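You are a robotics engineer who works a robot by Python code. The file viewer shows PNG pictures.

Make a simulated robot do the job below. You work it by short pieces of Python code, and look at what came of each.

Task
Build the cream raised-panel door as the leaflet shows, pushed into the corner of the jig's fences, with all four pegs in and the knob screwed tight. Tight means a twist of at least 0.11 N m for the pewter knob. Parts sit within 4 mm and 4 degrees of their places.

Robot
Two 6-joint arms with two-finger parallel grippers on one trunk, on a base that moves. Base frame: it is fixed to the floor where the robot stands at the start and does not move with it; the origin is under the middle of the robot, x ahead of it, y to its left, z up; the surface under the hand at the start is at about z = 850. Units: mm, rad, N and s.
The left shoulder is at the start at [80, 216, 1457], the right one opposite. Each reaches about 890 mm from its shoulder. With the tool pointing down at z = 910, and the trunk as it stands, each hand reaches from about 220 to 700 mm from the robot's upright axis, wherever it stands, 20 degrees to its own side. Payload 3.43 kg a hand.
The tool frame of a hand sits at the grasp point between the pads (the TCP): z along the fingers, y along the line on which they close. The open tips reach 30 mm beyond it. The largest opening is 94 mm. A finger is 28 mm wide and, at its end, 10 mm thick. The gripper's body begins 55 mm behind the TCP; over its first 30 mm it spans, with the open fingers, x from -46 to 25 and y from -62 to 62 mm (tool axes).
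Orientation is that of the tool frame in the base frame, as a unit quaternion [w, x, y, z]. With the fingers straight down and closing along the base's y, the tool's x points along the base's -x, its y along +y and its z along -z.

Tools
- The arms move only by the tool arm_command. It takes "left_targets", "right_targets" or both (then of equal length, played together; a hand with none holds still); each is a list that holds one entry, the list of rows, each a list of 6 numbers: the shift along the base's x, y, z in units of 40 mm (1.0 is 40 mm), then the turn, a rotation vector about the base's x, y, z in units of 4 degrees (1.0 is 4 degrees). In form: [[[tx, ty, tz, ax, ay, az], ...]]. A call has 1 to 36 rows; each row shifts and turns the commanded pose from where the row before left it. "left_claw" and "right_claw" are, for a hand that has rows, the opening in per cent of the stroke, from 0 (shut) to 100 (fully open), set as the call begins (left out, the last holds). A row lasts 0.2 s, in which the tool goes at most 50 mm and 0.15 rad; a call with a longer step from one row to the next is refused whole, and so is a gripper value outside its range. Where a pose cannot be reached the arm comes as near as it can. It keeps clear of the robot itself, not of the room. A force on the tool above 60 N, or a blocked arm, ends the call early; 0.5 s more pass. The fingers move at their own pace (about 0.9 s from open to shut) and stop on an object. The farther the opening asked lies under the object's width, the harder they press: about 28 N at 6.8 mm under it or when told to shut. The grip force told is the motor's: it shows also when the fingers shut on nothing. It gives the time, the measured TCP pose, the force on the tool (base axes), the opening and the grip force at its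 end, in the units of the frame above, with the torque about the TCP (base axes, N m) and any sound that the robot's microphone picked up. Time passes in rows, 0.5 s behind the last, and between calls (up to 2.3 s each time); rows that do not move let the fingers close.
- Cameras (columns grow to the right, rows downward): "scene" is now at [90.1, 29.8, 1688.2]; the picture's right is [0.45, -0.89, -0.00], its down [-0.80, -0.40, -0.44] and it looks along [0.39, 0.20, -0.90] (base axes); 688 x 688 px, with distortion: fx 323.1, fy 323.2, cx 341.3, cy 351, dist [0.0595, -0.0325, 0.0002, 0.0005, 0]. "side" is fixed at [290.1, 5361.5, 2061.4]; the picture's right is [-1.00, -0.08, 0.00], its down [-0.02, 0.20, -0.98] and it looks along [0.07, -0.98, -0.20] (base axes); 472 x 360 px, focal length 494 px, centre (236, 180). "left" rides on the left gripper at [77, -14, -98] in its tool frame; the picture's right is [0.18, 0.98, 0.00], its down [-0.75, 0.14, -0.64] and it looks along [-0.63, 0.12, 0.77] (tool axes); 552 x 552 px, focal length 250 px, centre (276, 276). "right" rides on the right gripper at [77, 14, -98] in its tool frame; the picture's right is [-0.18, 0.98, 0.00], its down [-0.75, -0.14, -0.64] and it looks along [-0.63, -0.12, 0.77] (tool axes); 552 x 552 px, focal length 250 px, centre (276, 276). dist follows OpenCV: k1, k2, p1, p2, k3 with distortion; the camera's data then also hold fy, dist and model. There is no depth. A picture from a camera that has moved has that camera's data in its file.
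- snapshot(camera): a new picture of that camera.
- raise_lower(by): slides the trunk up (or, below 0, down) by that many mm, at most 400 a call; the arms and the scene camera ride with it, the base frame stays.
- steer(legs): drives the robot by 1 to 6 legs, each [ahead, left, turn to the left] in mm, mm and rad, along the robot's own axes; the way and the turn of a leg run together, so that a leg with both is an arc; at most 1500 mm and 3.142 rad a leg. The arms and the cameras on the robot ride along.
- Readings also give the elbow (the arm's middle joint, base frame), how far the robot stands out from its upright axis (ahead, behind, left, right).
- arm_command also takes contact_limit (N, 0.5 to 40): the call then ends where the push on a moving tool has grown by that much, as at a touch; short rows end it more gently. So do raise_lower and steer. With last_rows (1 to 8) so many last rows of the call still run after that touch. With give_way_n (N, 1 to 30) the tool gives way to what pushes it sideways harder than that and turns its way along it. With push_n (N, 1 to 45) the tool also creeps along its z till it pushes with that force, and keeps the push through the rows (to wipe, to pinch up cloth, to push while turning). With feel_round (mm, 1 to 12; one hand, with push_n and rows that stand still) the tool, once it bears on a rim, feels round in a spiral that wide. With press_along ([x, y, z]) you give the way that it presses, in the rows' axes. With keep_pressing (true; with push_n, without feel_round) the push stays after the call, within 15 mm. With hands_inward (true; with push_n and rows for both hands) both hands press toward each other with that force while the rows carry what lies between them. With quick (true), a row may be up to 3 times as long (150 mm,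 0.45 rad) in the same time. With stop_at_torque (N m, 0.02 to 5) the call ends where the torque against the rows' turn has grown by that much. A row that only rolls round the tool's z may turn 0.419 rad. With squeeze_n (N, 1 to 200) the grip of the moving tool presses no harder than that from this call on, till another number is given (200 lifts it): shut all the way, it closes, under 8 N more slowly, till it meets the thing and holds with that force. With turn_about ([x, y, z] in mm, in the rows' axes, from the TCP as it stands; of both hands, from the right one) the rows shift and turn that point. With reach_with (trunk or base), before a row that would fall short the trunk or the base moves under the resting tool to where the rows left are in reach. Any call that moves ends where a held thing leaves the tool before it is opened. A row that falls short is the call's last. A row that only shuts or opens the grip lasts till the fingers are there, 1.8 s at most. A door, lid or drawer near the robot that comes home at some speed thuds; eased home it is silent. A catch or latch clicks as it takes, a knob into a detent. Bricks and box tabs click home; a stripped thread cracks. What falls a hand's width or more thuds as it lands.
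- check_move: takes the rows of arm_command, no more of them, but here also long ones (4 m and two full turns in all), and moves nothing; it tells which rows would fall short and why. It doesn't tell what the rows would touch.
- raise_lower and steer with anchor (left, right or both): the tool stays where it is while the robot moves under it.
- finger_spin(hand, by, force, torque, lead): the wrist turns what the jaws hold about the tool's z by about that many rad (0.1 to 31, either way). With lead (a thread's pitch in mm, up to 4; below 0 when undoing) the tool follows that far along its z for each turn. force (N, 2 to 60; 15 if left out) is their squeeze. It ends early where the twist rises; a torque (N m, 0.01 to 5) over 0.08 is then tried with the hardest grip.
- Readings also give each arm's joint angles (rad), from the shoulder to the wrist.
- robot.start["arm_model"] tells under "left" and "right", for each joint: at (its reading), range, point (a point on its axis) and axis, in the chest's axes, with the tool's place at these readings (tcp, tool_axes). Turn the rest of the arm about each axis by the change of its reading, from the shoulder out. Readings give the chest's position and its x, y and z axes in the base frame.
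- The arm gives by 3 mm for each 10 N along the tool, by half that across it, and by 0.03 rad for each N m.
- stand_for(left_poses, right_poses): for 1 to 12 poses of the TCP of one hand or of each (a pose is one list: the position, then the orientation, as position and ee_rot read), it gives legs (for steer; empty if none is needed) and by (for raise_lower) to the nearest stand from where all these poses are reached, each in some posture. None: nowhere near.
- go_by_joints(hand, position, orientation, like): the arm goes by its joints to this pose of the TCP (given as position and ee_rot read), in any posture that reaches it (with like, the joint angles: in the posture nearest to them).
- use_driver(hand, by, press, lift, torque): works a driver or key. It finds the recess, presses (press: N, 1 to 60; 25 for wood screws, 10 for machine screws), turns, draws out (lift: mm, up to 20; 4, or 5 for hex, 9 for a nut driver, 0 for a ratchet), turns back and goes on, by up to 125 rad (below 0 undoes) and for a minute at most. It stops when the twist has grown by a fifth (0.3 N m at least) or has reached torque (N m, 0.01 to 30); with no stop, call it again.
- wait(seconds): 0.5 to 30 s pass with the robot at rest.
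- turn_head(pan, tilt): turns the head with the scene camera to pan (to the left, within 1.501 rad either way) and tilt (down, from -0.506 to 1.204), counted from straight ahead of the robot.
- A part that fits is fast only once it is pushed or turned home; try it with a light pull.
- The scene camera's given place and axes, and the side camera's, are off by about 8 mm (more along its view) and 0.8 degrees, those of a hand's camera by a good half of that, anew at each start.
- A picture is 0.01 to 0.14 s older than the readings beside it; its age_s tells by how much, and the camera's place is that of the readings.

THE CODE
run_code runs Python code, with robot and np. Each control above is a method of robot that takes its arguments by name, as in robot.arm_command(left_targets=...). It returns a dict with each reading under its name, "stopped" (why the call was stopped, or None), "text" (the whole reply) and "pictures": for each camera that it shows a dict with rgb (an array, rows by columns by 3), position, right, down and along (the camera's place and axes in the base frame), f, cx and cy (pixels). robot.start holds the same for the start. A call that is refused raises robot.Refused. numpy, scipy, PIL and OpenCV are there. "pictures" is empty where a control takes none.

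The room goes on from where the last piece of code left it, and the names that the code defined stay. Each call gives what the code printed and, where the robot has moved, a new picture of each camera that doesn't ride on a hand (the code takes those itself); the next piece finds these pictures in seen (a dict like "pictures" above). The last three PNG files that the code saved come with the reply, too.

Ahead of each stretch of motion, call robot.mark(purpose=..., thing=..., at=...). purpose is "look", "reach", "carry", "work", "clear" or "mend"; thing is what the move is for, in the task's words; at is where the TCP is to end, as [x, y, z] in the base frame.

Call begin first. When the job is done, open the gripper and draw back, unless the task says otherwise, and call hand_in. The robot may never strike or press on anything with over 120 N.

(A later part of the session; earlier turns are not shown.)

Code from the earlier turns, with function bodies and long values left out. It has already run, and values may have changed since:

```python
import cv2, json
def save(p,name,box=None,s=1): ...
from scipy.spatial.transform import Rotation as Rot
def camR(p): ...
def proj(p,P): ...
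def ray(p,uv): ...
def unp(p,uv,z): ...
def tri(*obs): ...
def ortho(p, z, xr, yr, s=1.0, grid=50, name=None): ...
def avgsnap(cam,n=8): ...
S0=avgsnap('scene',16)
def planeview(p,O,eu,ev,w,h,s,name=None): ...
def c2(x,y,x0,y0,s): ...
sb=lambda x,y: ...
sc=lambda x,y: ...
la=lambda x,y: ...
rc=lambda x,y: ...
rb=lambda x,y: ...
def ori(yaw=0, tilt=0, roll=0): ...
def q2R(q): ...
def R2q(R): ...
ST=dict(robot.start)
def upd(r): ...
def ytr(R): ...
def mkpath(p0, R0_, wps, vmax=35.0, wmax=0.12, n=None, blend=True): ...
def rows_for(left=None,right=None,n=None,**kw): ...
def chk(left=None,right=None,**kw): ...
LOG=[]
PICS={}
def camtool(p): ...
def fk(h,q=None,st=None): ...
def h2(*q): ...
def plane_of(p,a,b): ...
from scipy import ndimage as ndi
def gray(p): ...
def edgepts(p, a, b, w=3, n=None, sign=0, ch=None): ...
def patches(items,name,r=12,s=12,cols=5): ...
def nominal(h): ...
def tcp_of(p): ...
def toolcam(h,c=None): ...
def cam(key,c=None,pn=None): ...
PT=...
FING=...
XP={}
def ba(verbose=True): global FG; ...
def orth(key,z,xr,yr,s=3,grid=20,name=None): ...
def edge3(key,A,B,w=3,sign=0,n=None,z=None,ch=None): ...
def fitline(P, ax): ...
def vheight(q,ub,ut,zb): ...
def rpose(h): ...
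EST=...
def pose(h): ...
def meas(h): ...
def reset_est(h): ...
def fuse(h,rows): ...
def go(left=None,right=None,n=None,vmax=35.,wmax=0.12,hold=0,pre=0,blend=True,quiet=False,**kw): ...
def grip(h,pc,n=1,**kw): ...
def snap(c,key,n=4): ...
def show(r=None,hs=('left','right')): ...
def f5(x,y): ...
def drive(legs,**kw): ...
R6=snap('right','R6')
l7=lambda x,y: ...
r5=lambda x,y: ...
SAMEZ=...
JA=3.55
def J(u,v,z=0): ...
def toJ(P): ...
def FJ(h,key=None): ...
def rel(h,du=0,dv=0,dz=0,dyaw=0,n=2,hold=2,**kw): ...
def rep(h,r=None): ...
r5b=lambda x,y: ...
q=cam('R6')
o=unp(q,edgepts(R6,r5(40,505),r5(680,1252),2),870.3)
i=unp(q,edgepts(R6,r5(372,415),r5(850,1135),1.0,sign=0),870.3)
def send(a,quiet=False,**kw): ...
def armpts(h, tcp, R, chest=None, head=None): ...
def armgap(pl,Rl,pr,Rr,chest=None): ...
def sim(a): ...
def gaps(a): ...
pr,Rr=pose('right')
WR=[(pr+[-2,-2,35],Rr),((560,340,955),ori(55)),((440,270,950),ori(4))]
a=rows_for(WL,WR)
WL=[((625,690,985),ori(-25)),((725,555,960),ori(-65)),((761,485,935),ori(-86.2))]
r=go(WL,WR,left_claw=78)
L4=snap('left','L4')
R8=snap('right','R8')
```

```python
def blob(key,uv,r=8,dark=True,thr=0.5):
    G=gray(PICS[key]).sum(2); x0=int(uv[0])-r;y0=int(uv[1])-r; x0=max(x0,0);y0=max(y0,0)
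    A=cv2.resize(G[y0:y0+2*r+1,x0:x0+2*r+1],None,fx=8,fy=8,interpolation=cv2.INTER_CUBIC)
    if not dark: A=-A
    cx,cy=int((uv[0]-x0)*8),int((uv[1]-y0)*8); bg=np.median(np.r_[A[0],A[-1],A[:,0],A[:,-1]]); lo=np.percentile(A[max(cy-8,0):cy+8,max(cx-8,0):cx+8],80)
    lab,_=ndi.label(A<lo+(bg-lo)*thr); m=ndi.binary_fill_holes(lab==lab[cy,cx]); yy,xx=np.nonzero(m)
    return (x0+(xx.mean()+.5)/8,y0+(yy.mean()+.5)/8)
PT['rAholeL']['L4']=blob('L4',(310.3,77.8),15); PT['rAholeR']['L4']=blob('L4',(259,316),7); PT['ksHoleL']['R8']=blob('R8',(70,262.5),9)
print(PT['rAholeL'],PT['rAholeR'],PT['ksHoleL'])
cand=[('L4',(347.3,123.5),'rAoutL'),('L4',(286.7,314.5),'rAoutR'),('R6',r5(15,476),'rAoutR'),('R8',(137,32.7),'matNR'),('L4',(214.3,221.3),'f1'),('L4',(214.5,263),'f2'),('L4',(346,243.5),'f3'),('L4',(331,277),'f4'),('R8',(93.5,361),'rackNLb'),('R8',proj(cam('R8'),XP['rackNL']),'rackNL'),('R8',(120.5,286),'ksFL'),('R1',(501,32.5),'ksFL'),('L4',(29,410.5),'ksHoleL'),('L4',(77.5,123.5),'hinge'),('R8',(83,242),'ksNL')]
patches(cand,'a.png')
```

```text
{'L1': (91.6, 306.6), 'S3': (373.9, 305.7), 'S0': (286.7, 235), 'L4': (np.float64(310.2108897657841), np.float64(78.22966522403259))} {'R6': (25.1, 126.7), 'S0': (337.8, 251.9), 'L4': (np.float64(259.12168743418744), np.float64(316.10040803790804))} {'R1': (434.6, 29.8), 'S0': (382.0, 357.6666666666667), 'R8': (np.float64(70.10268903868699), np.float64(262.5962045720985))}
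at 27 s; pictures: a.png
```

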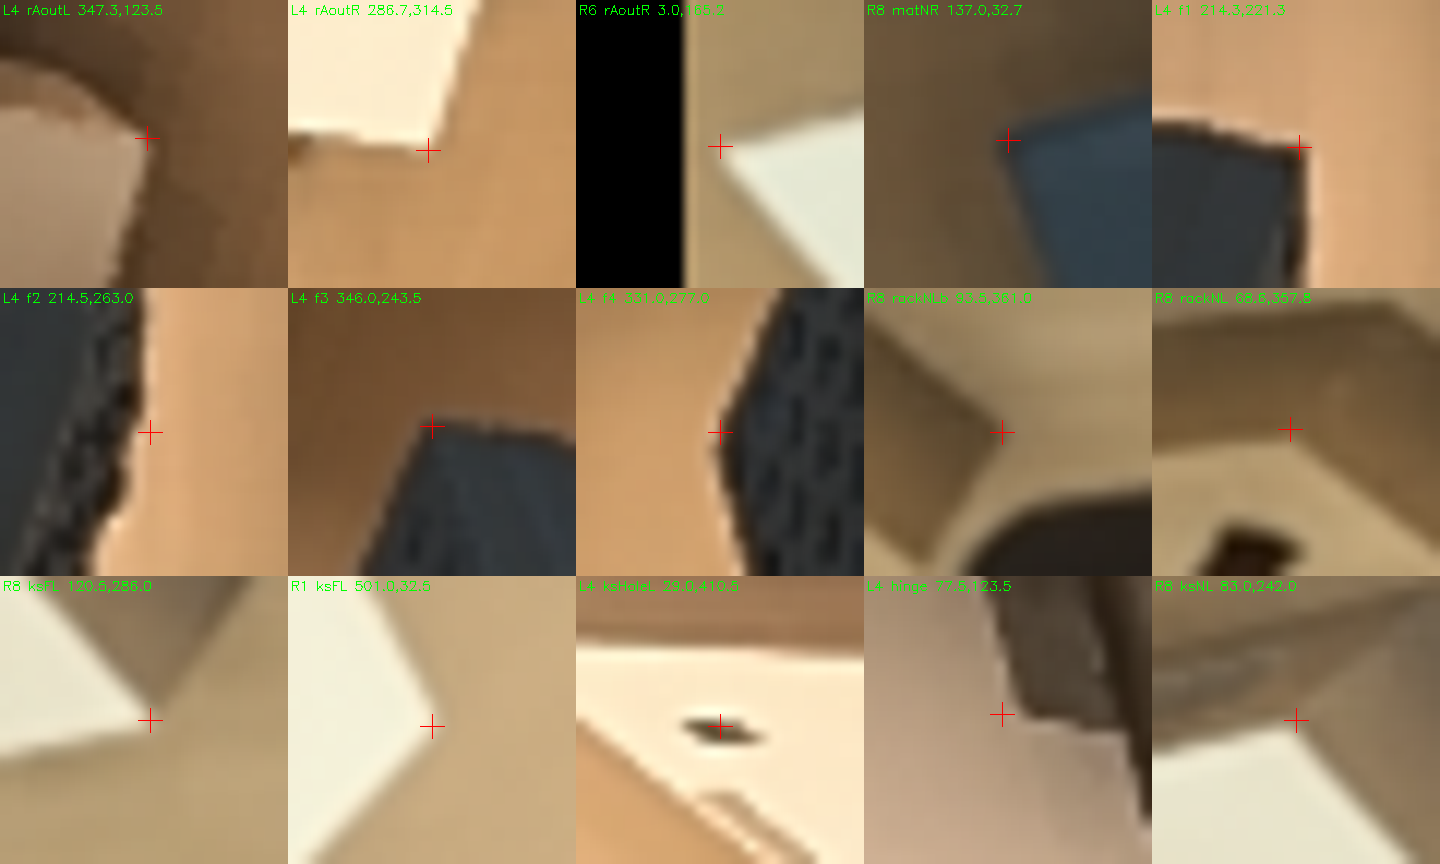

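```python
PT['rAoutL']['L4']=(347.6,123.7); PT['rAoutR']={'L4':(287.1,314.1),'R6':r5(15,476)}; PT['matNR']['R8']=(136.4,32.3); PT['rackNL']['R8']=(68.7,358.7)
PT['ksFL']={'R8':(120.8,286.1),'R1':(501.5,32.5)}; PT['ksHoleL']['L4']=(29.2,410.9); del PT['rackNL']['S0']
FING['left'].append((72.9,[(214.9,221.5),(np.nan,np.nan),(345.5,243.1),(330.5,278.6)]))
SAMEZ[0]=(['ksMouldL','hsMouldR','ksFR','ksHoleL','ksHoleR','rAoutL','rAoutR','ksFL'],0.4)
ba()
c=(XP['rAholeL']+XP['rAholeR'])/2; d=XP['rAoutL']-XP['rAoutR']; ang=np.degrees(np.arctan2(-d[0],d[1])); print(c,ang)
q=cam('L4'); zt=XP['rAoutL'][2]
o=unp(q,edgepts(L4,(345,131),(290,305),2),zt); i=unp(q,edgepts(L4,(242,245),(235.5,303),1.5),zt); print(fitline(o,0),fitline(i,0))
```

```text
L0 pn [ 0.09  0.24 -0.74 -0.04 -0.01  0.01] {}
L1 pn [ 0.41 -0.21  0.43 -0.02 -0.02  0.  ] {}
L4 pn [-0.4   0.33  0.19  0.02 -0.02  0.01] {}
R0 pn [ 0.31 -0.01 -0.13 -0.02 -0.01 -0.  ] {}
R1 pn [ 0.74 -0.13 -0.12  0.02 -0.   -0.06] {}
R2 pn [-0.2   0.36  0.53 -0.   -0.01  0.06] {}
R3 pn [-0.12  0.07 -0.79 -0.    0.01 -0.01] {}
R5 pn [-0.67  0.18  0.57  0.01  0.02 -0.  ] {}
R6 pn [ 0.42  0.03 -0.11  0.   -0.   -0.02] {}
R8 pn [-0.5  -0.95  0.04  0.01  0.03  0.02] {}
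S0 pn [-0.02 -0.    0.04  0.   -0.   -0.01] {}
S1 pn [-0.22 -0.05 -0.08 -0.01  0.04  0.  ] {}
S3 pn [ 0.17  0.01  0.09  0.   -0.03  0.  ] {}
right 94.1 [-0.21 -0.26  0.14  0.55  0.16 -0.08 -0.26  0.25]
right 75.0 [ 0.16 -0.17  0.18  0.22  0.03  0.28 -0.11 -1.12]
left 93.9 [-0.1   0.11  0.09 -0.98  0.24  0.04 -0.1   0.09]
left 72.9 [ 0.03  0.08  0.    0.    0.06  0.08 -0.15  0.2 ]
cost 31.27594758599862 FG [13.67  0.61 28.05]
right [-2.69 -2.93  5.79 -0.59  0.13 -0.02] +- [0.5  0.3  1.67 0.09 0.12 0.09]
left [ 5.78 -1.34  3.68  0.28  0.1   0.14] +- [0.53 0.34 1.69 0.11 0.13 0.08]
scene [ -0.07   1.91 -12.78  -0.31   0.26  -0.12] +- [3.44 3.61 2.43 0.21 0.21 0.13]
ksMouldL [470.06  69.94 870.34] +- [0.46 0.44 1.8 ]
hsMouldR [ 429.8  -152.11  870.28] +- [0.57 0.88 1.8 ]
stud [498.67   6.24 878.41] +- [0.62 0.5  1.99]
rackNR [ 629.23 -153.5   868.16] +- [0.76 0.72 1.83]
rackNRb [ 629.61 -153.78  850.5 ] +- [0.8  0.75 1.87]
peg4b [ 645.2  -134.74  869.74] +- [0.82 0.71 1.87]
peg4t [ 646.1  -135.13  890.19] +- [0.84 0.7  1.93]
peg3t [ 643.91 -100.48  890.21] +- [0.81 0.63 1.92]
ksFR [ 554.57 -238.22  870.37] +- [0.73 0.86 1.8 ]
hingeR [ 397.43 -100.26  869.05] +- [0.56 1.2  2.36]
hingeL [395.49  67.97 869.72] +- [1.05 0.47 5.3 ]
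rackNL [620.87 -13.81 868.08] +- [0.62 0.57 1.82]
rackNLb [620.87 -13.87 850.63] +- [0.68 0.58 1.88]
matNR [344.66 209.2  861.26] +- [0.5  0.6  1.81]
ksHoleL [475.52  88.91 870.37] +- [0.46 0.45 1.77]
ksHoleR [ 516.36 -218.19  870.26] +- [0.72 0.79 1.8 ]
knobT [646.53 116.7  871.19] +- [0.7  0.56 1.85]
rBholeN [ 746.23 -176.74  864.97] +- [ 9.43  2.8  13.91]
fieldFR [599.94 737.78 885.41] +- [0.95 0.7  1.98]
fieldFL [593.75 833.61 885.13] +- [1.07 0.97 2.04]
panFL [629.42 872.02 879.59] +- [1.28 1.2  2.1 ]
bevFR [628.91 711.81 878.86] +- [1.   0.69 1.99]
bevFL [619.66 862.67 878.84] +- [1.21 1.11 2.08]
sfEndO [553.39 636.81 872.08] +- [0.72 0.68 1.85]
sfEndOb [553.48 636.84 861.38] +- [0.72 0.67 1.81]
rAholeL [757.4  567.15 863.54] +- [0.67 0.62 1.81]
rAholeR [769.9  377.73 863.51] +- [0.66 0.66 1.8 ]
rAoutL [783.05 553.79 870.23] +- [0.67 0.61 1.79]
rAoutR [793.69 394.71 870.1 ] +- [0.69 0.65 1.77]
ksFL [506.91 118.02 870.17] +- [0.52 0.48 1.77]
[763.65 472.44 863.52] 3.8282097858575312
{'at': np.float64(490.7), 'val': np.float64(787.37), 'deg': np.float64(3.68), 'rms': np.float64(0.06)} {'at': np.float64(431.8), 'val': np.float64(741.36), 'deg': np.float64(3.64), 'rms': np.float64(0.07)}
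at 27 s; pictures: none, as the robot has not moved
```

```python
Rg=ori(-86.3)
r=go(left=[((763.7,472.4,905),Rg),((763.7,472.4,886),Rg)],vmax=18)
r=grip('left',0)
L5=snap('left','L5'); save(L5,'a.png',s=2)
def intool(key,uv,zt):
    return unp(toolcam(PICS[key]['cam']),uv,zt)
```

```text
t 28.6 stopped: None {}
  left [763.89 472.11 886.2 ] read [763.9, 472.3, 887.7] ytr [-86.26, 0.04, 0.08] F [0.6, 0.3, 1.1] T [-0.03, -0.02, 0.01] w 72.9 ff 0.1 chestz 1456.3
t 30.1 stopped: None {'left_mean force': [0.09, 0.25, 0.47], 'right_mean force': [-0.08, -0.18, -0.13]}
  left [763.91 471.89 886.49] read [763.7, 472.1, 888.2] ytr [-86.24, 0.06, 0.08] F [-0.1, 0.1, 2.4] T [-0.05, 0.01, 0.09] w 49.1 ff 27.8 chestz 1456.3
at 30 s; pictures: scene, side, a.png
```

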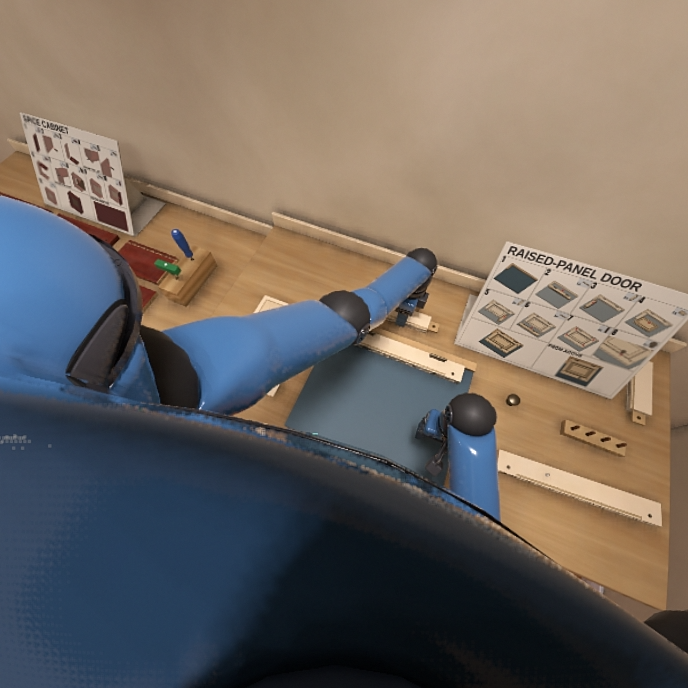

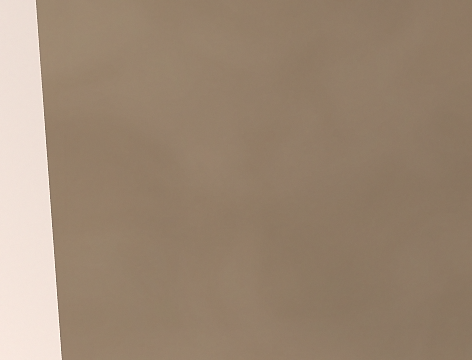

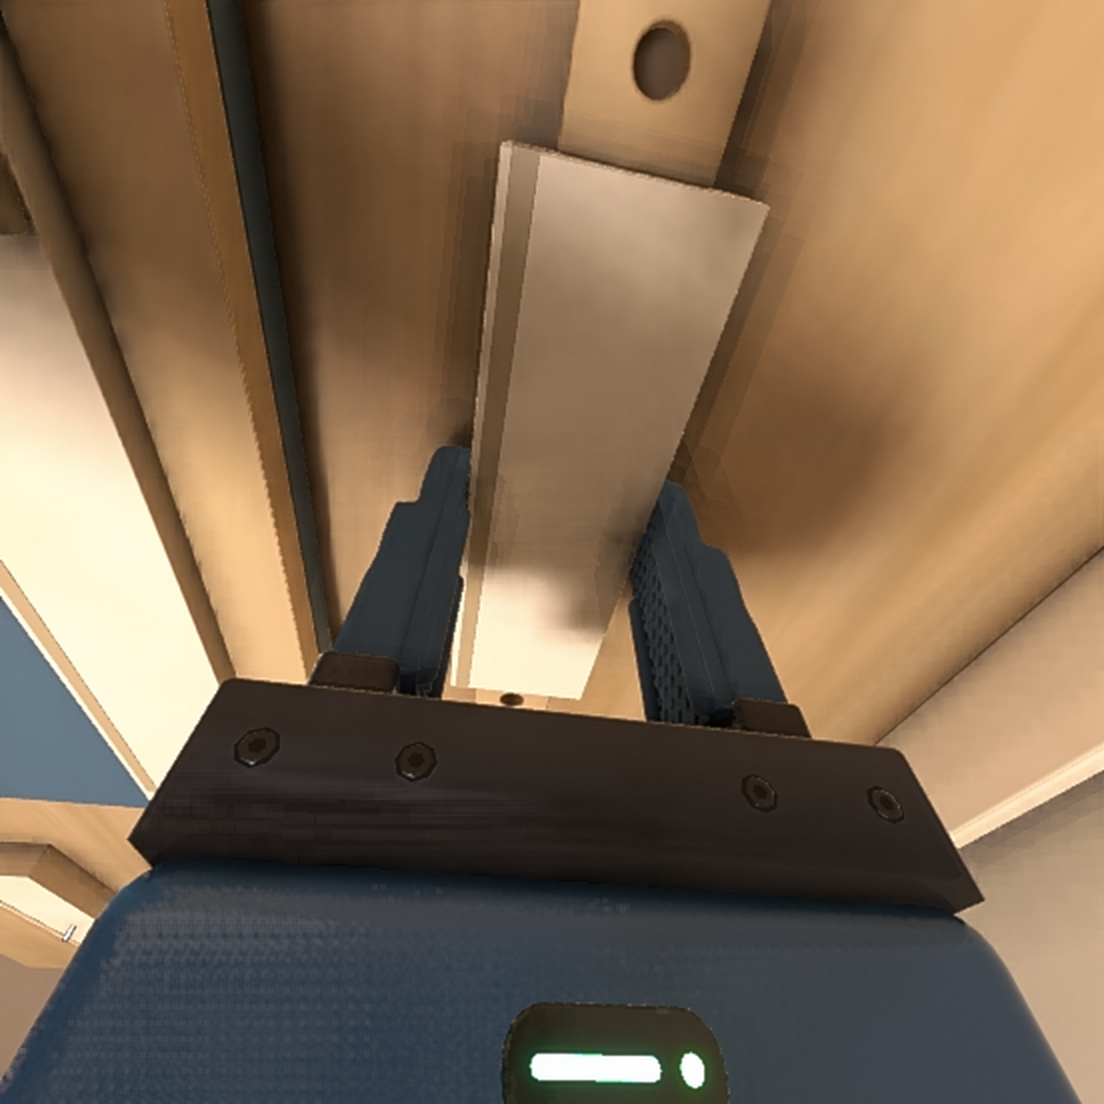

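```python
zt=886.5-870.3
e1=intool('L5',edgepts(L5,(382,110),(335,235),2),zt); e2=intool('L5',edgepts(L5,(312,298),(294,342),2),zt); e3=intool('L5',edgepts(L5,(249.5,80),(236.5,215),1.5),zt)
print('outer',fitline(np.vstack([e1,e2]),1),'inner',fitline(e3,1))
print('holes',intool('L5',blob('L5',(331,30),26),zt+6.7),intool('L5',(256,350),zt+6.7),'corners',intool('L5',[(385,103),(292,349.5)],zt))
robot.mark(purpose='carry',thing='left rail',at=J(-166,-27,898).tolist())
Rp=ori(JA)
W=[((760,474,925),Rg),((690,510,942),ori(-55)),(J(-158,-32,935),ori(-2)),(J(-167,-28.5,912),Rp)]
chk(left=W)
r=go(left=W,vmax=30)
L6=snap('left','L6'); save(L6,'a.png',s=2); rep('left')
```

```text
outer {'at': np.float64(7.4), 'val': np.float64(24.59), 'deg': np.float64(0.16), 'rms': np.float64(0.08)} inner {'at': np.float64(54.4), 'val': np.float64(-24.73), 'deg': np.float64(0.3), 'rms': np.float64(0.03)}
holes [95.29  0.17 22.9 ] [-93.51  -0.16  22.9 ] corners [[ 79.99  24.65  16.2 ]
 [-77.61  25.83  16.2 ]]
every row is in reach
t 33.8 stopped: None {}
  left [492.06 578.78 911.69] read [492.1, 579.4, 911.6] ytr [3.42, -0.03, -0.24] F [0.3, -0.1, -1.0] T [-0.01, 0.03, -0.01] w 49.1 ff 28.5 chestz 1456.7
left stop: None J [-166.63  -28.66  911.69] meas [-165.97  -28.95  911.12] ytr [ 3.42 -0.03 -0.24] F [ 0.29 -0.12 -1.  ] mean  T [-0.01, 0.03, -0.01] w 49.1 []
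at 34 s; pictures: scene, side, a.png
```

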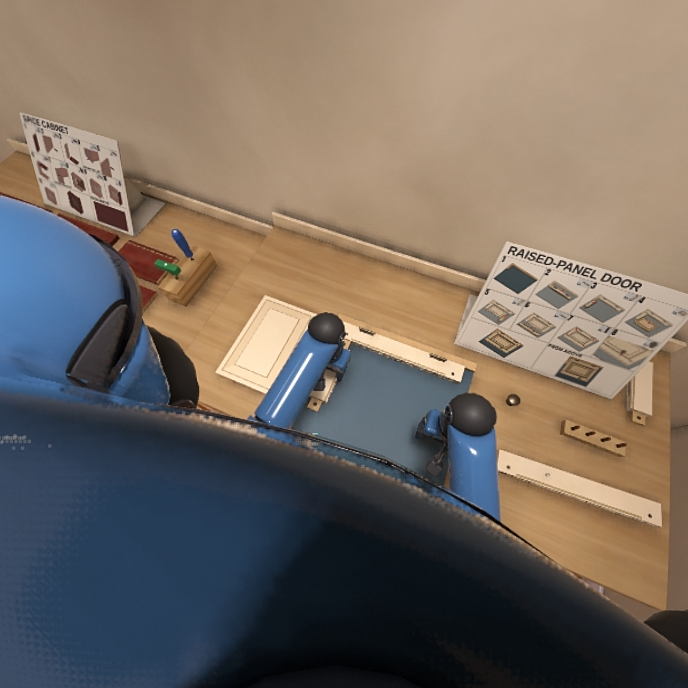

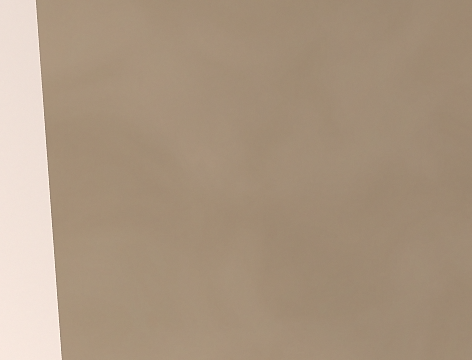

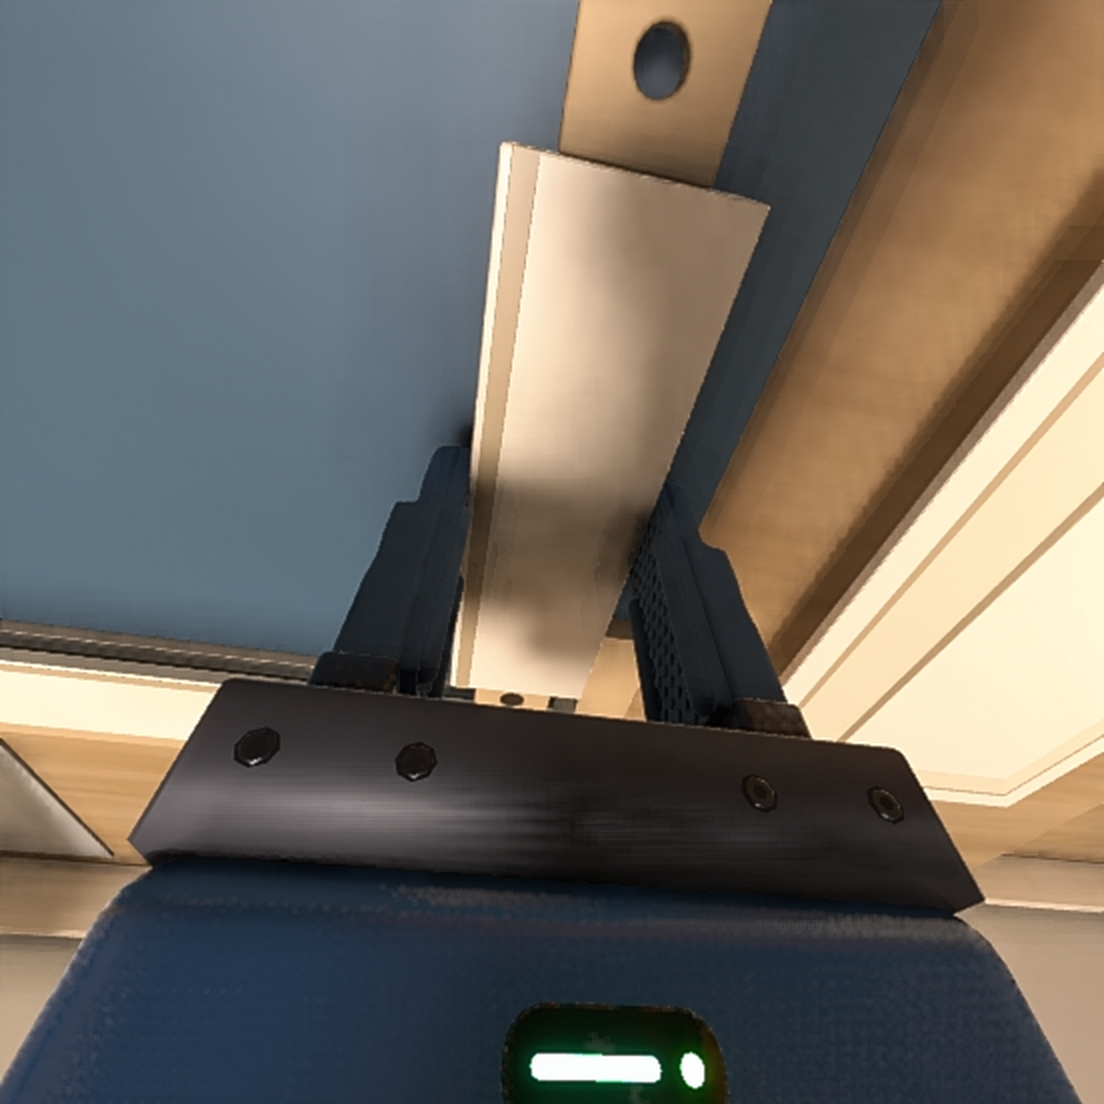

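```python
save(L6,'a.png',(200,295,340,370),10)
q=cam('L6')
e=edgepts(L6,(5,329),(125,339.5),2); P=toJ(unp(q,e,881.6)); print('stile top edge',fitline(P,0))
e=edgepts(L6,(5,311),(160,327),2); P=toJ(unp(q,e,861.6)); print('stile foot',fitline(P,0))
e=edgepts(L6,(468,4),(355,255),2); P=toJ(unp(q,e,861.6)); print('mat left edge',fitline(P,1))
save(L6,'b.png',(380,80,552,420),4)
```

```text
stile top edge {'at': np.float64(-184.2), 'val': np.float64(-53.85), 'deg': np.float64(7.6), 'rms': np.float64(1.64)}
stile foot {'at': np.float64(-183.1), 'val': np.float64(-49.02), 'deg': np.float64(-0.32), 'rms': np.float64(1.05)}
mat left edge {'at': np.float64(-232.1), 'val': np.float64(26.0), 'deg': np.float64(0.11), 'rms': np.float64(0.21)}
at 34 s; pictures: a.png, b.png
```

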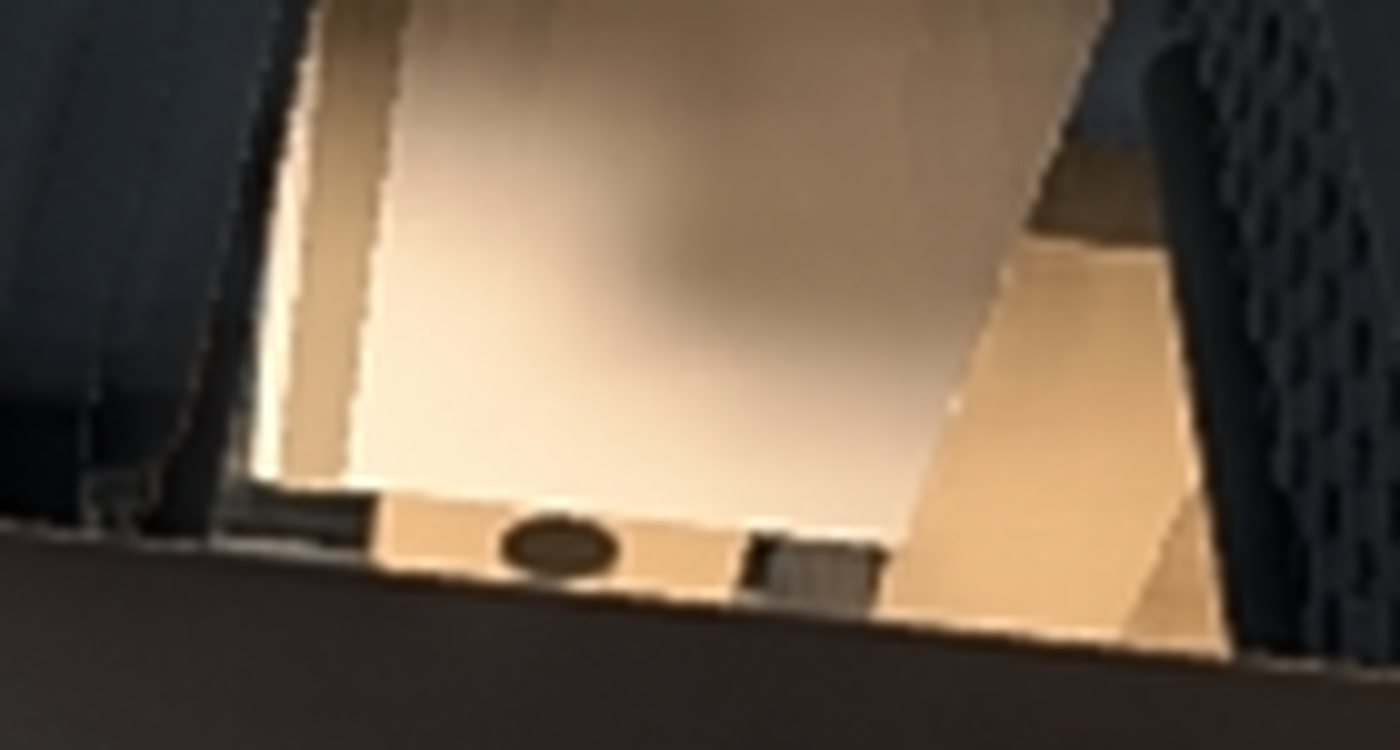

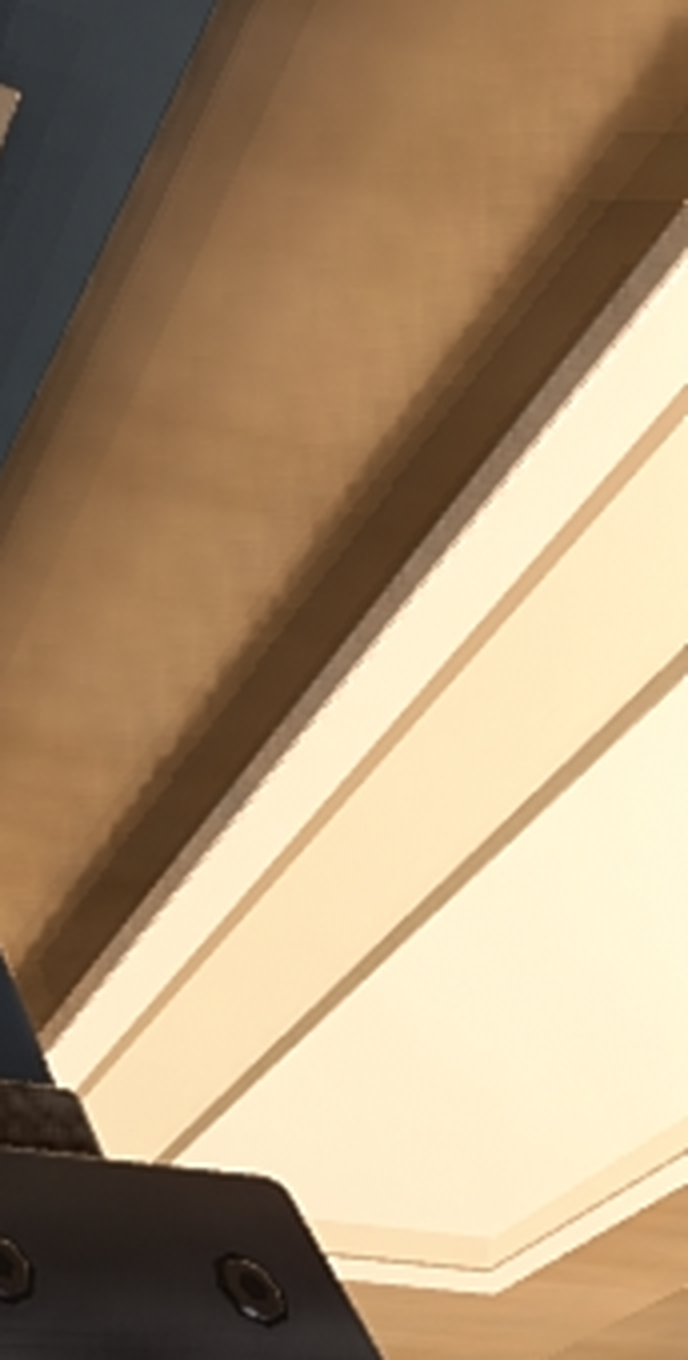

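```python
def unp_u(q,uv,u):
    d=ray(q,uv); o=q['position']; ev=J(1,0,0)-J(0,0,0); t=((J(u,0,0)-o)@ev)/(d@ev); return toJ(o+d*t[:,None])
print('fence',toJ(unp(q,[(288.9,351),(287.6,355)],871.6)),'mortise end',unp_u(q,[(276.6,350),(275.5,353)],-50))
t,R=q['T']; print('rail outer',toJ(t+R.apply([[-79,24.6,16],[80,24.7,16],[-109,15,23]])))
Rp=ori(JA+0.15)
r=go(left=[(J(-166,-26.5,901.5),Rp)],vmax=6,quiet=True)
r=go(left=[(J(-166,-26.3,895.5),Rp)],vmax=1.5,contact_limit=2.5,quiet=True); rep('left',r)
L7=snap('left','L7'); save(L7,'a.png',(200,295,340,370),10)
```

```text
fence [[-51.95   2.8  871.6 ]
 [-45.3    2.98 871.6 ]] mortise end [[-50.    -8.47 870.72]
 [-50.    -9.47 874.04]]
rail outer [[ -87.22   -4.61  895.16]
 [-246.22   -3.92  895.3 ]
 [ -57.27  -14.36  888.21]]
left stop: stopped in row 5 (left hand): the force on the tool changed by as much as was asked; the commanded pose now lies on the row's line, as far along as the tool got J [-166.22  -25.98  898.99] meas [-166.22  -25.98  898.99] ytr [ 3.65 -0.18  0.06] F [ 0.24 -0.92 -2.2 ] mean  T [0.02, 0.03, 0.01] w 49.1 []
at 36 s; pictures: scene, side, a.png
```

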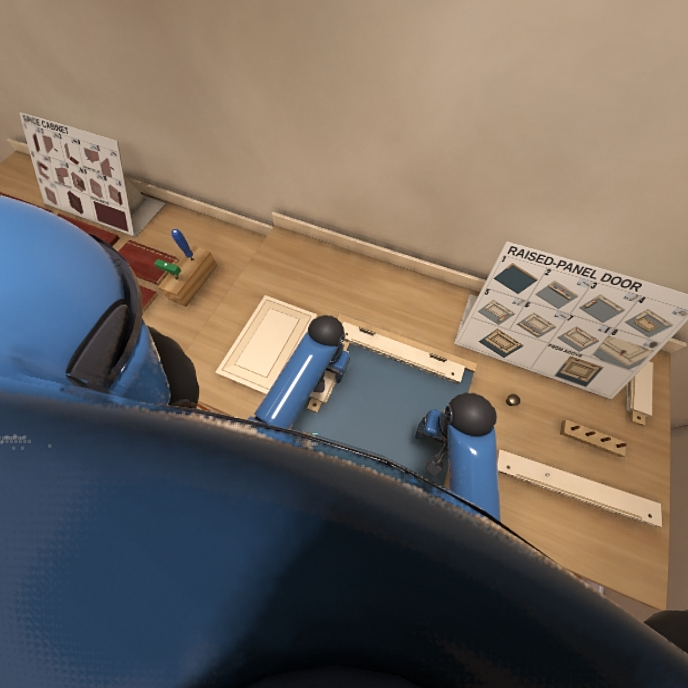

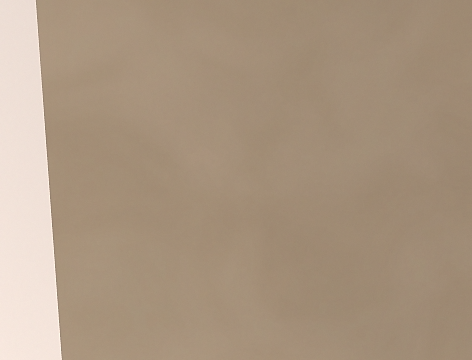

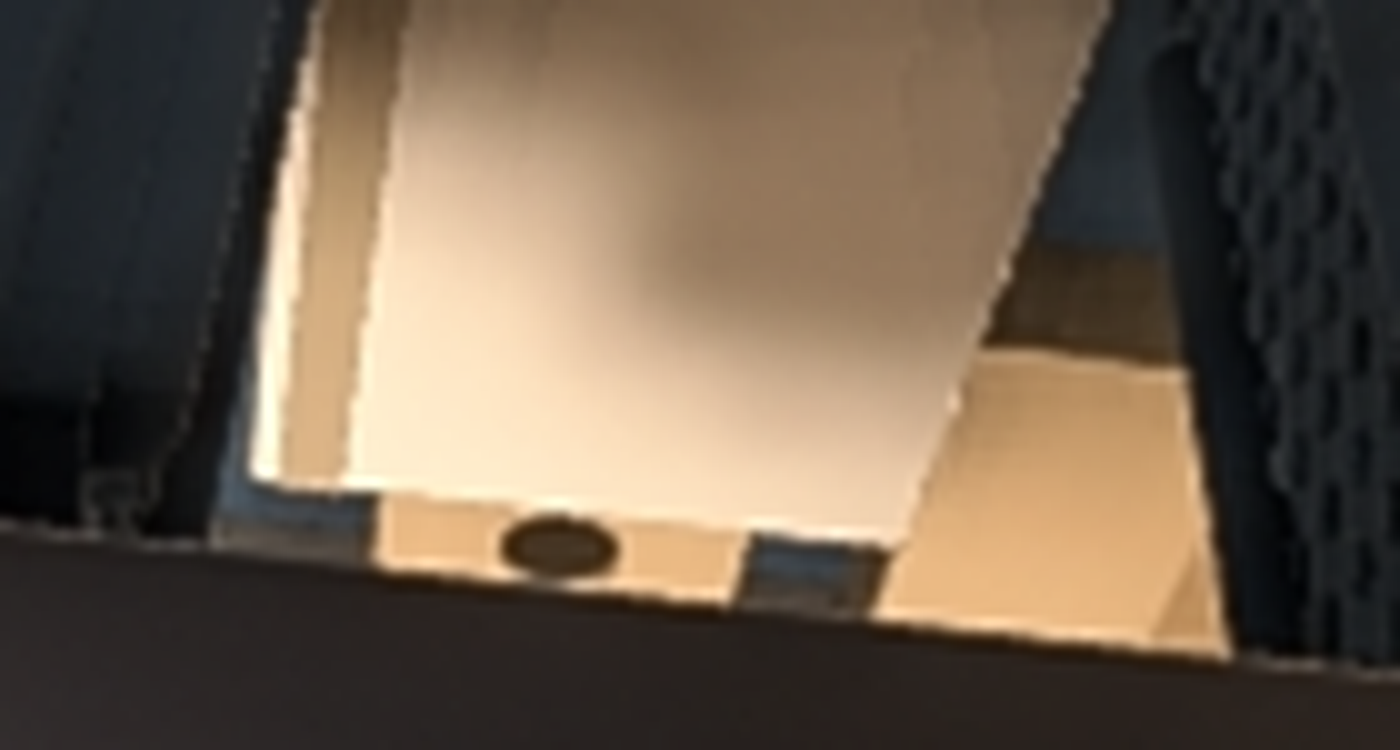

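```python
tc=toolcam('left')
e=edgepts(L7,(288.7,350.7),(287.4,355),1.5,n=3); print(e)
print('fence in tool',unp(tc,e,zt+10),'tenon edge',unp(tc,edgepts(L7,(274.9,349.5),(273.6,354.5),1.2,n=3),zt+6.7))
print('fence outer',unp(tc,[(320,349.5),(315.5,358.5)],zt+10))
print('mat edge',fitline(unp(tc,edgepts(L7,(478,4),(362,245),5),zt+20),1))
save(L7,'a.png',s=2)
```

```text
[[288.94 351.55]
 [288.45 352.97]
 [288.   354.4 ]]
fence in tool [[-95.5   27.73  26.2 ]
 [-97.61  27.78  26.2 ]
 [-99.76  27.85  26.2 ]] tenon edge [[-91.08  14.65  22.9 ]
 [-93.47  14.75  22.9 ]
 [-95.89  14.79  22.9 ]]
fence outer [[ -87.73   52.42   26.2 ]
 [-101.39   52.54   26.2 ]]
mat edge {'at': np.float64(70.4), 'val': np.float64(51.6), 'deg': np.float64(0.09), 'rms': np.float64(0.17)}
at 36 s; pictures: a.png
```

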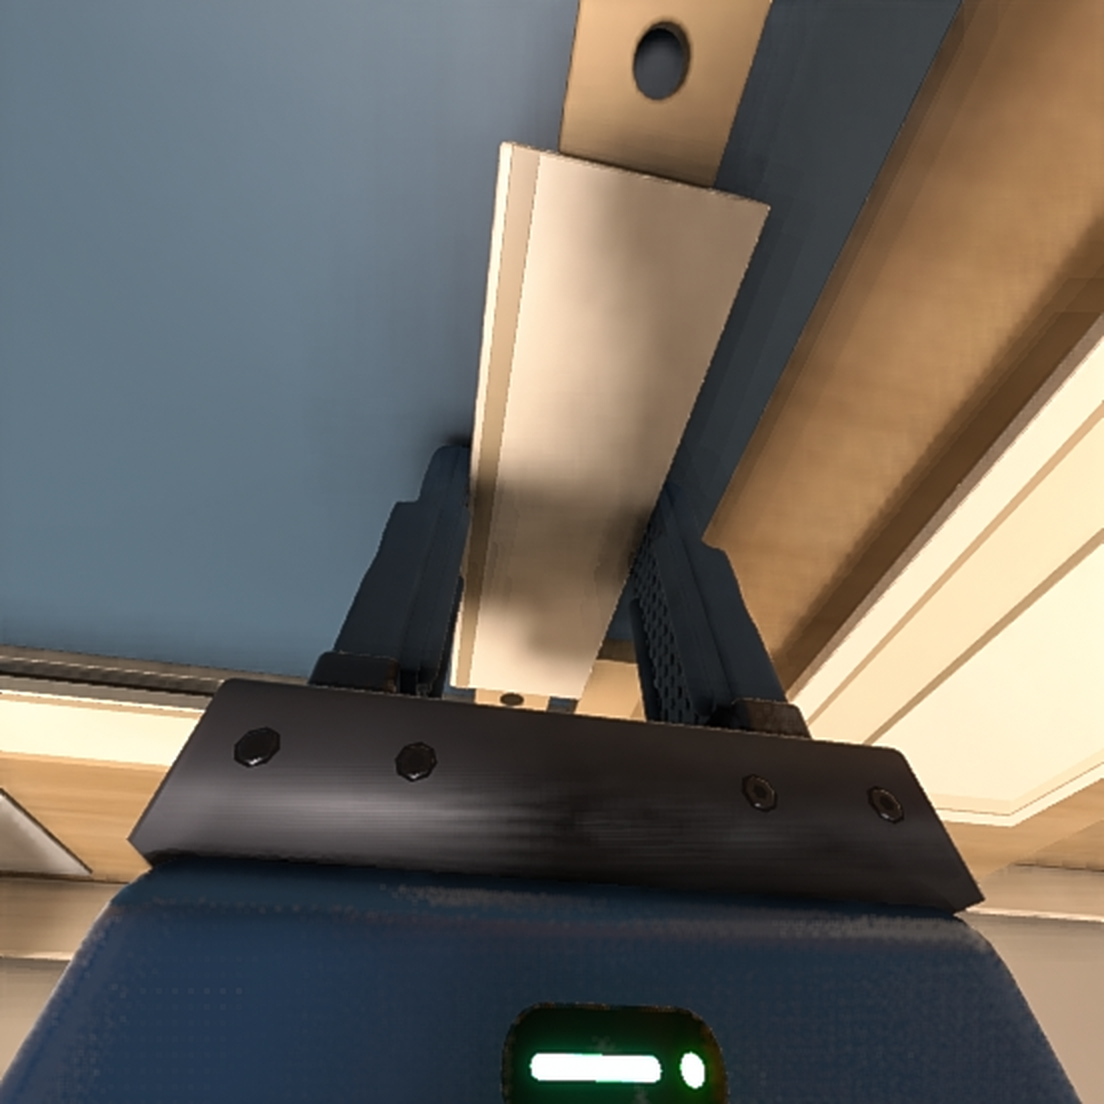

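```python
def seq(h,steps,hold=2,**kw):
    rows=[]
    for du,dv,dz,n in steps:
        d=J(du,dv,dz)-J(0,0,0); rows+=[np.r_[d/40/n,0,0,0].tolist()]*n
    r=send({h+'_targets':[rows+[[0.]*6]*hold]},quiet=True,**kw); rep(h,r); return r
robot.mark(purpose='work',thing='left rail',at=J(-130,-23.5,898.7).tolist())
r=seq('left',[(3,2.5,-0.3,2),(8,0,0,3),(26,0,0,6)],contact_limit=12)
L8=snap('left','L8'); save(L8,'a.png',s=2); print(LOG[-1][-400:])
```

```text
left stop: None J [-130.41  -23.35  899.05] meas [-131.41  -23.23  899.36] ytr [ 3.58 -0.14 -0.03] F [-2.82 -1.83 -0.2 ] mean [-1.72 -1.52 -0.5 ] T [-0.05, 0.03, -0.11] w 49.1 []
, -1.868, 0.365]
right_elbow: [154.1, 140.8, 1096.7]
left joints allow a turn about the tool's z of: [2.967, -2.793]
trunk travel left (down, up): [-788.0, 52.0]
robot x, y, heading: [127.9, 380.7, 0.003]
stands out: [447.0, 388.0, 381.0, 381.0]
chest position: [127.2, 381.1, 1456.2]
chest axes: [[1.0, 0.0037, 0.0003], [-0.0037, 1.0, 0.0001], [-0.0003, -0.0001, 1.0]]
head pan, tilt: [0.463, 1.115]
at 39 s; pictures: scene, side, a.png
```

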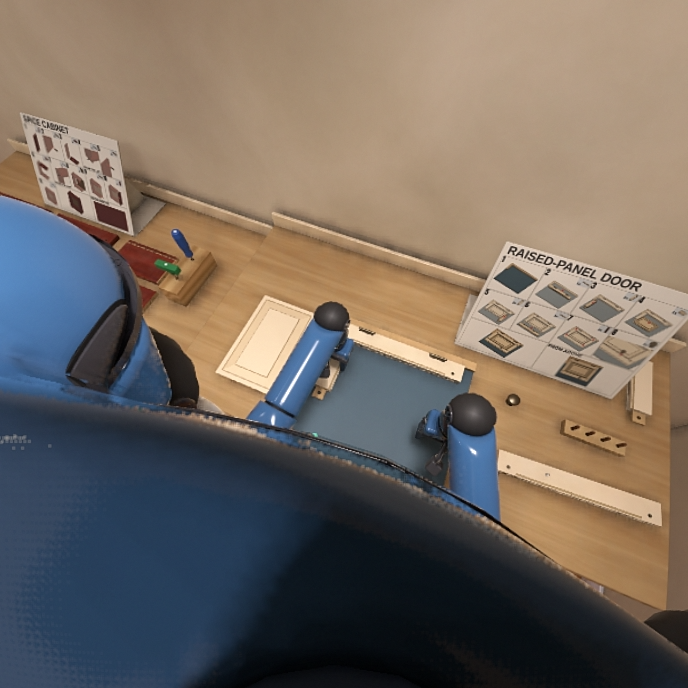

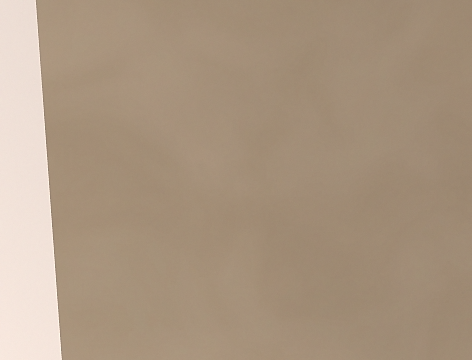

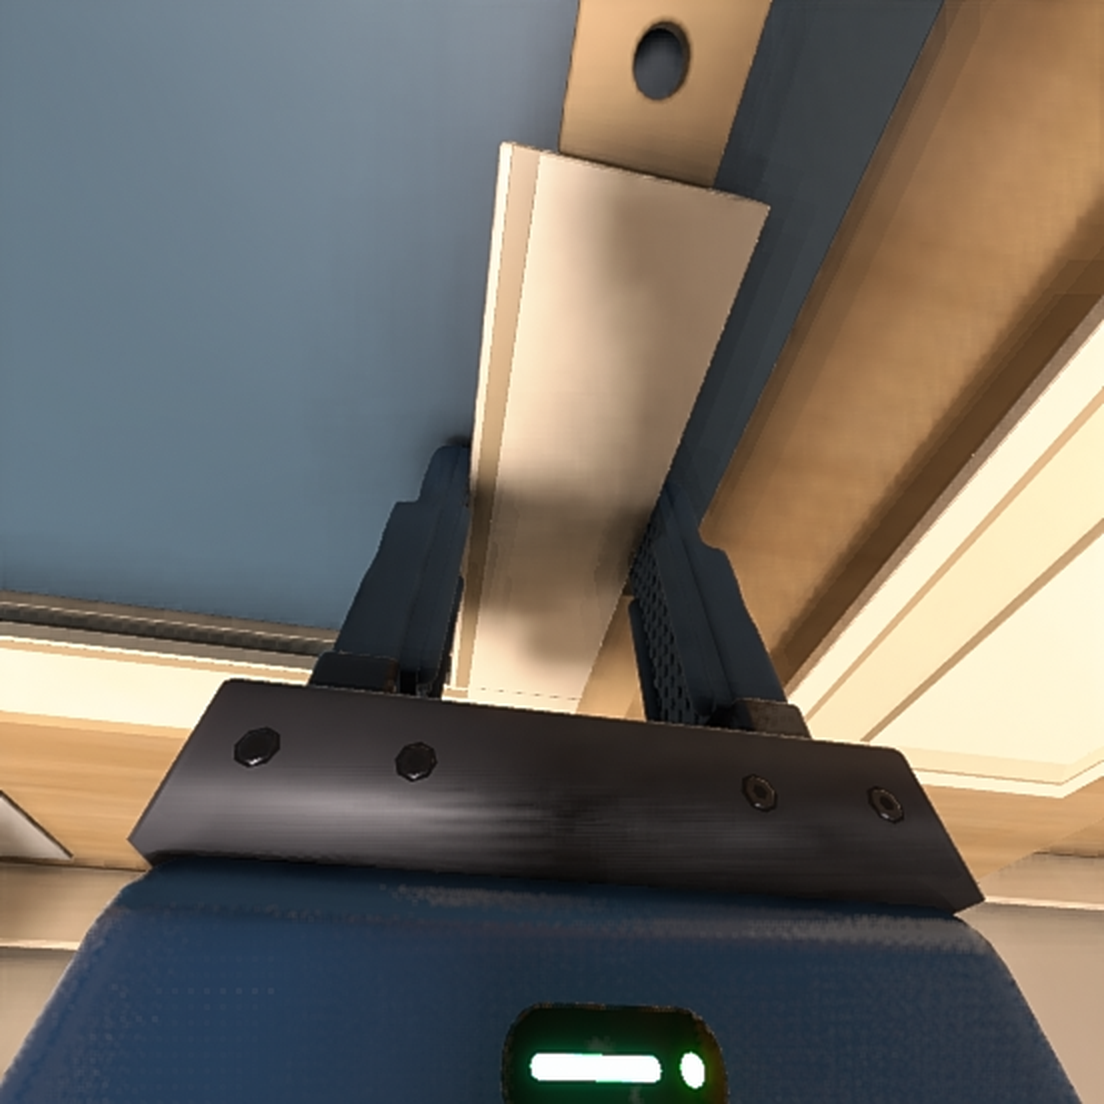

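```python
r=seq('left',[(3,0,0,2)],contact_limit=14)
L9=snap('left','L9'); save(L9,'a.png',(200,295,340,370),10)
print([l for l in LOG[-1].split('\n') if not any(l.startswith(k) for k in robot.start)])
```

```text
left stop: None J [-128.91  -23.06  899.45] meas [-130.97  -22.68  899.99] ytr [ 3.62 -0.25  0.02] F [-9.72 -1.7   0.4 ] mean [-9.43 -2.5   0.98] T [-0.06, 0.04, -0.05] w 49.1 []
['left_mean force: [-9.26, -3.08, 0.98]', 'right_mean force: [-0.21, -0.04, -0.26]', "left joints allow a turn about the tool's z of: [2.967, -2.793]"]
at 40 s; pictures: scene, side, a.png
```

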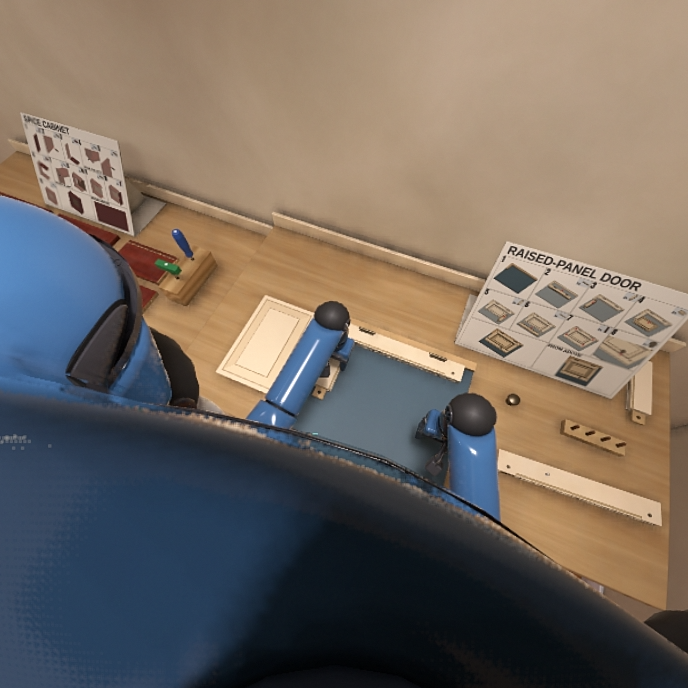

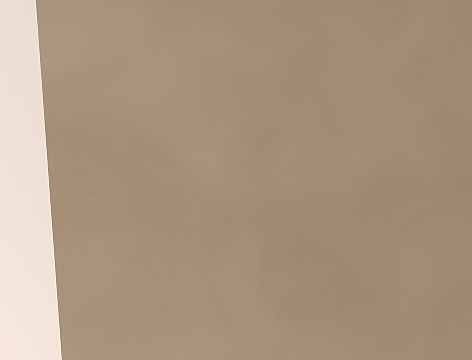

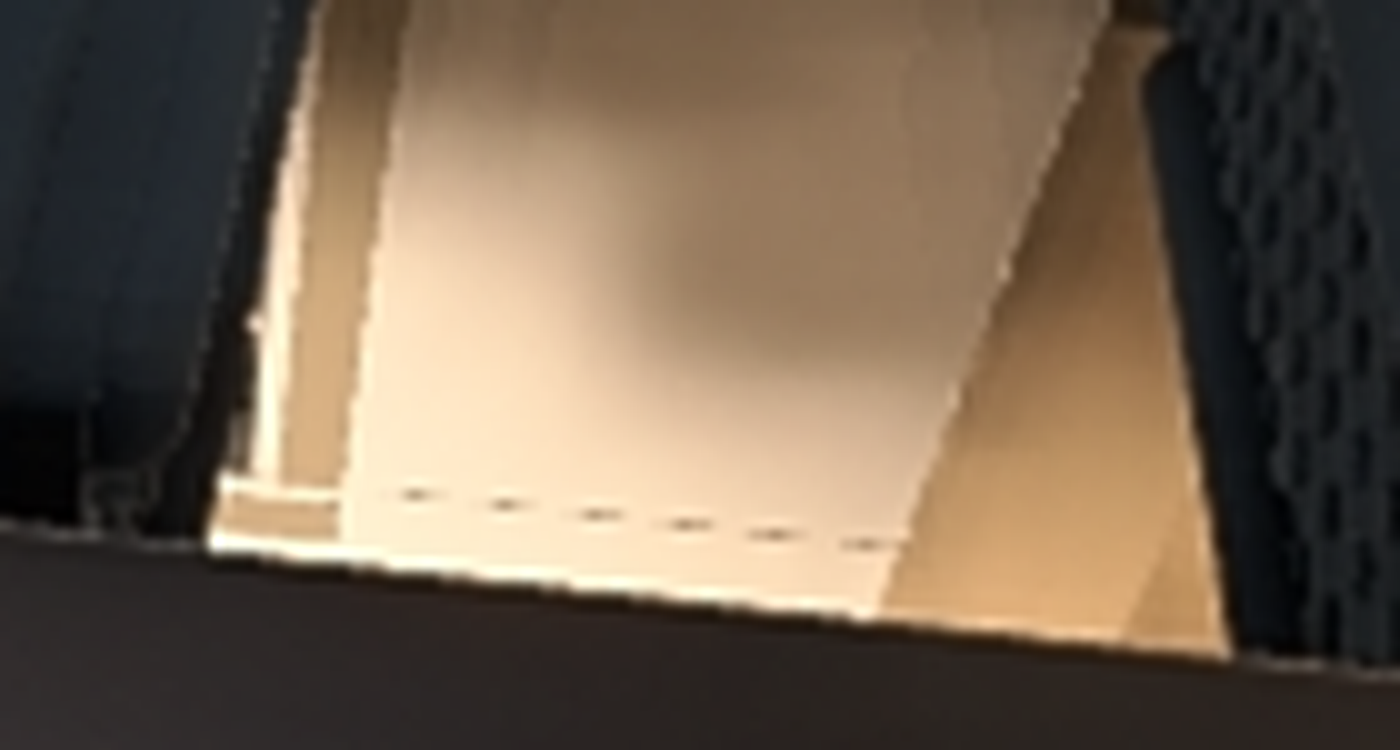

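```python
def fuse(h,rows):
    p,R,v=EST[h]
    for r in rows: p=p+np.array(r[:3])*40; R=Rot.from_rotvec(np.radians(np.array(r[3:])*4))*R
    m,Rm=meas(h); v+=0.3
    if np.linalg.norm(ST[h+'_force'])>4.5: EST[h]=[p,R,v+1]; return
    if np.linalg.norm(m-p)>3: EST[h]=[m,Rm,0.8]; print('  (',h,'estimate reset; off by',m-p,')'); return
    k=v/(v+0.8); EST[h]=[p+k*(m-p),Rot.from_rotvec(0.7*(Rm*R.inv()).as_rotvec())*R,v*(1-k)]
robot.mark(purpose='clear',thing='left rail',at=[560,590,960])
r=grip('left',75,quiet=True)
p=pose('left')[0]
r=go(left=[(p+[0,0,30],ori(JA)),((565,590,965),ori(3.75))],vmax=25)
L10=snap('left','L10'); save(L10,'a.png',s=2)
save(S0,'b.png',(130,290,330,440),6)
for xs,ys,zs in((15,700,1457),(15,680,1457),(30,720,1457),(0,700,1420),(0,660,1420)):
    ch=(xs,ys,zs); out=[]
    for ang,c,z in((0,(499,779),898),(0,(499,779),940),(45,(500,720),940),(90,(505,600),940),(90,(509,403),905)):
        e=np.array([np.cos(np.radians(ang+3.7)),np.sin(np.radians(ang+3.7)),0]); C=np.array([*c,z])
        out.append(np.round(armgap(C+148*e,ori(ang),C-148*e,ori(ang),ch)).tolist())
    print(ch,out)
```

```text
( left estimate reset; off by [ 3.65  1.21 -1.31] )
t 44.0 stopped: None {}
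  left [568.65 591.21 963.69] read [568.2, 591.6, 964.2] ytr [3.59, 0.22, 0.3] F [0.4, -1.4, -0.5] T [0.0, 0.0, 0.04] w 70.3 ff 0.0 chestz 1456.6
(15, 700, 1457) [[125.0, 668.0, 522.0], [95.0, 647.0, 494.0], [252.0, 598.0, 456.0], [293.0, 535.0, 524.0], [251.0, 646.0, 594.0]]
(15, 680, 1457) [[115.0, 665.0, 533.0], [84.0, 643.0, 506.0], [245.0, 595.0, 461.0], [295.0, 529.0, 523.0], [257.0, 635.0, 586.0]]
(30, 720, 1457) [[124.0, 660.0, 504.0], [102.0, 638.0, 475.0], [258.0, 589.0, 440.0], [291.0, 531.0, 514.0], [243.0, 648.0, 591.0]]
(0, 700, 1420) [[105.0, 662.0, 506.0], [86.0, 643.0, 480.0], [251.0, 593.0, 442.0], [293.0, 526.0, 516.0], [253.0, 637.0, 584.0]]
(0, 660, 1420) [[85.0, 655.0, 529.0], [65.0, 636.0, 505.0], [238.0, 588.0, 455.0], [296.0, 515.0, 515.0], [264.0, 615.0, 570.0]]
at 44 s; pictures: scene, side, a.png, b.png
```

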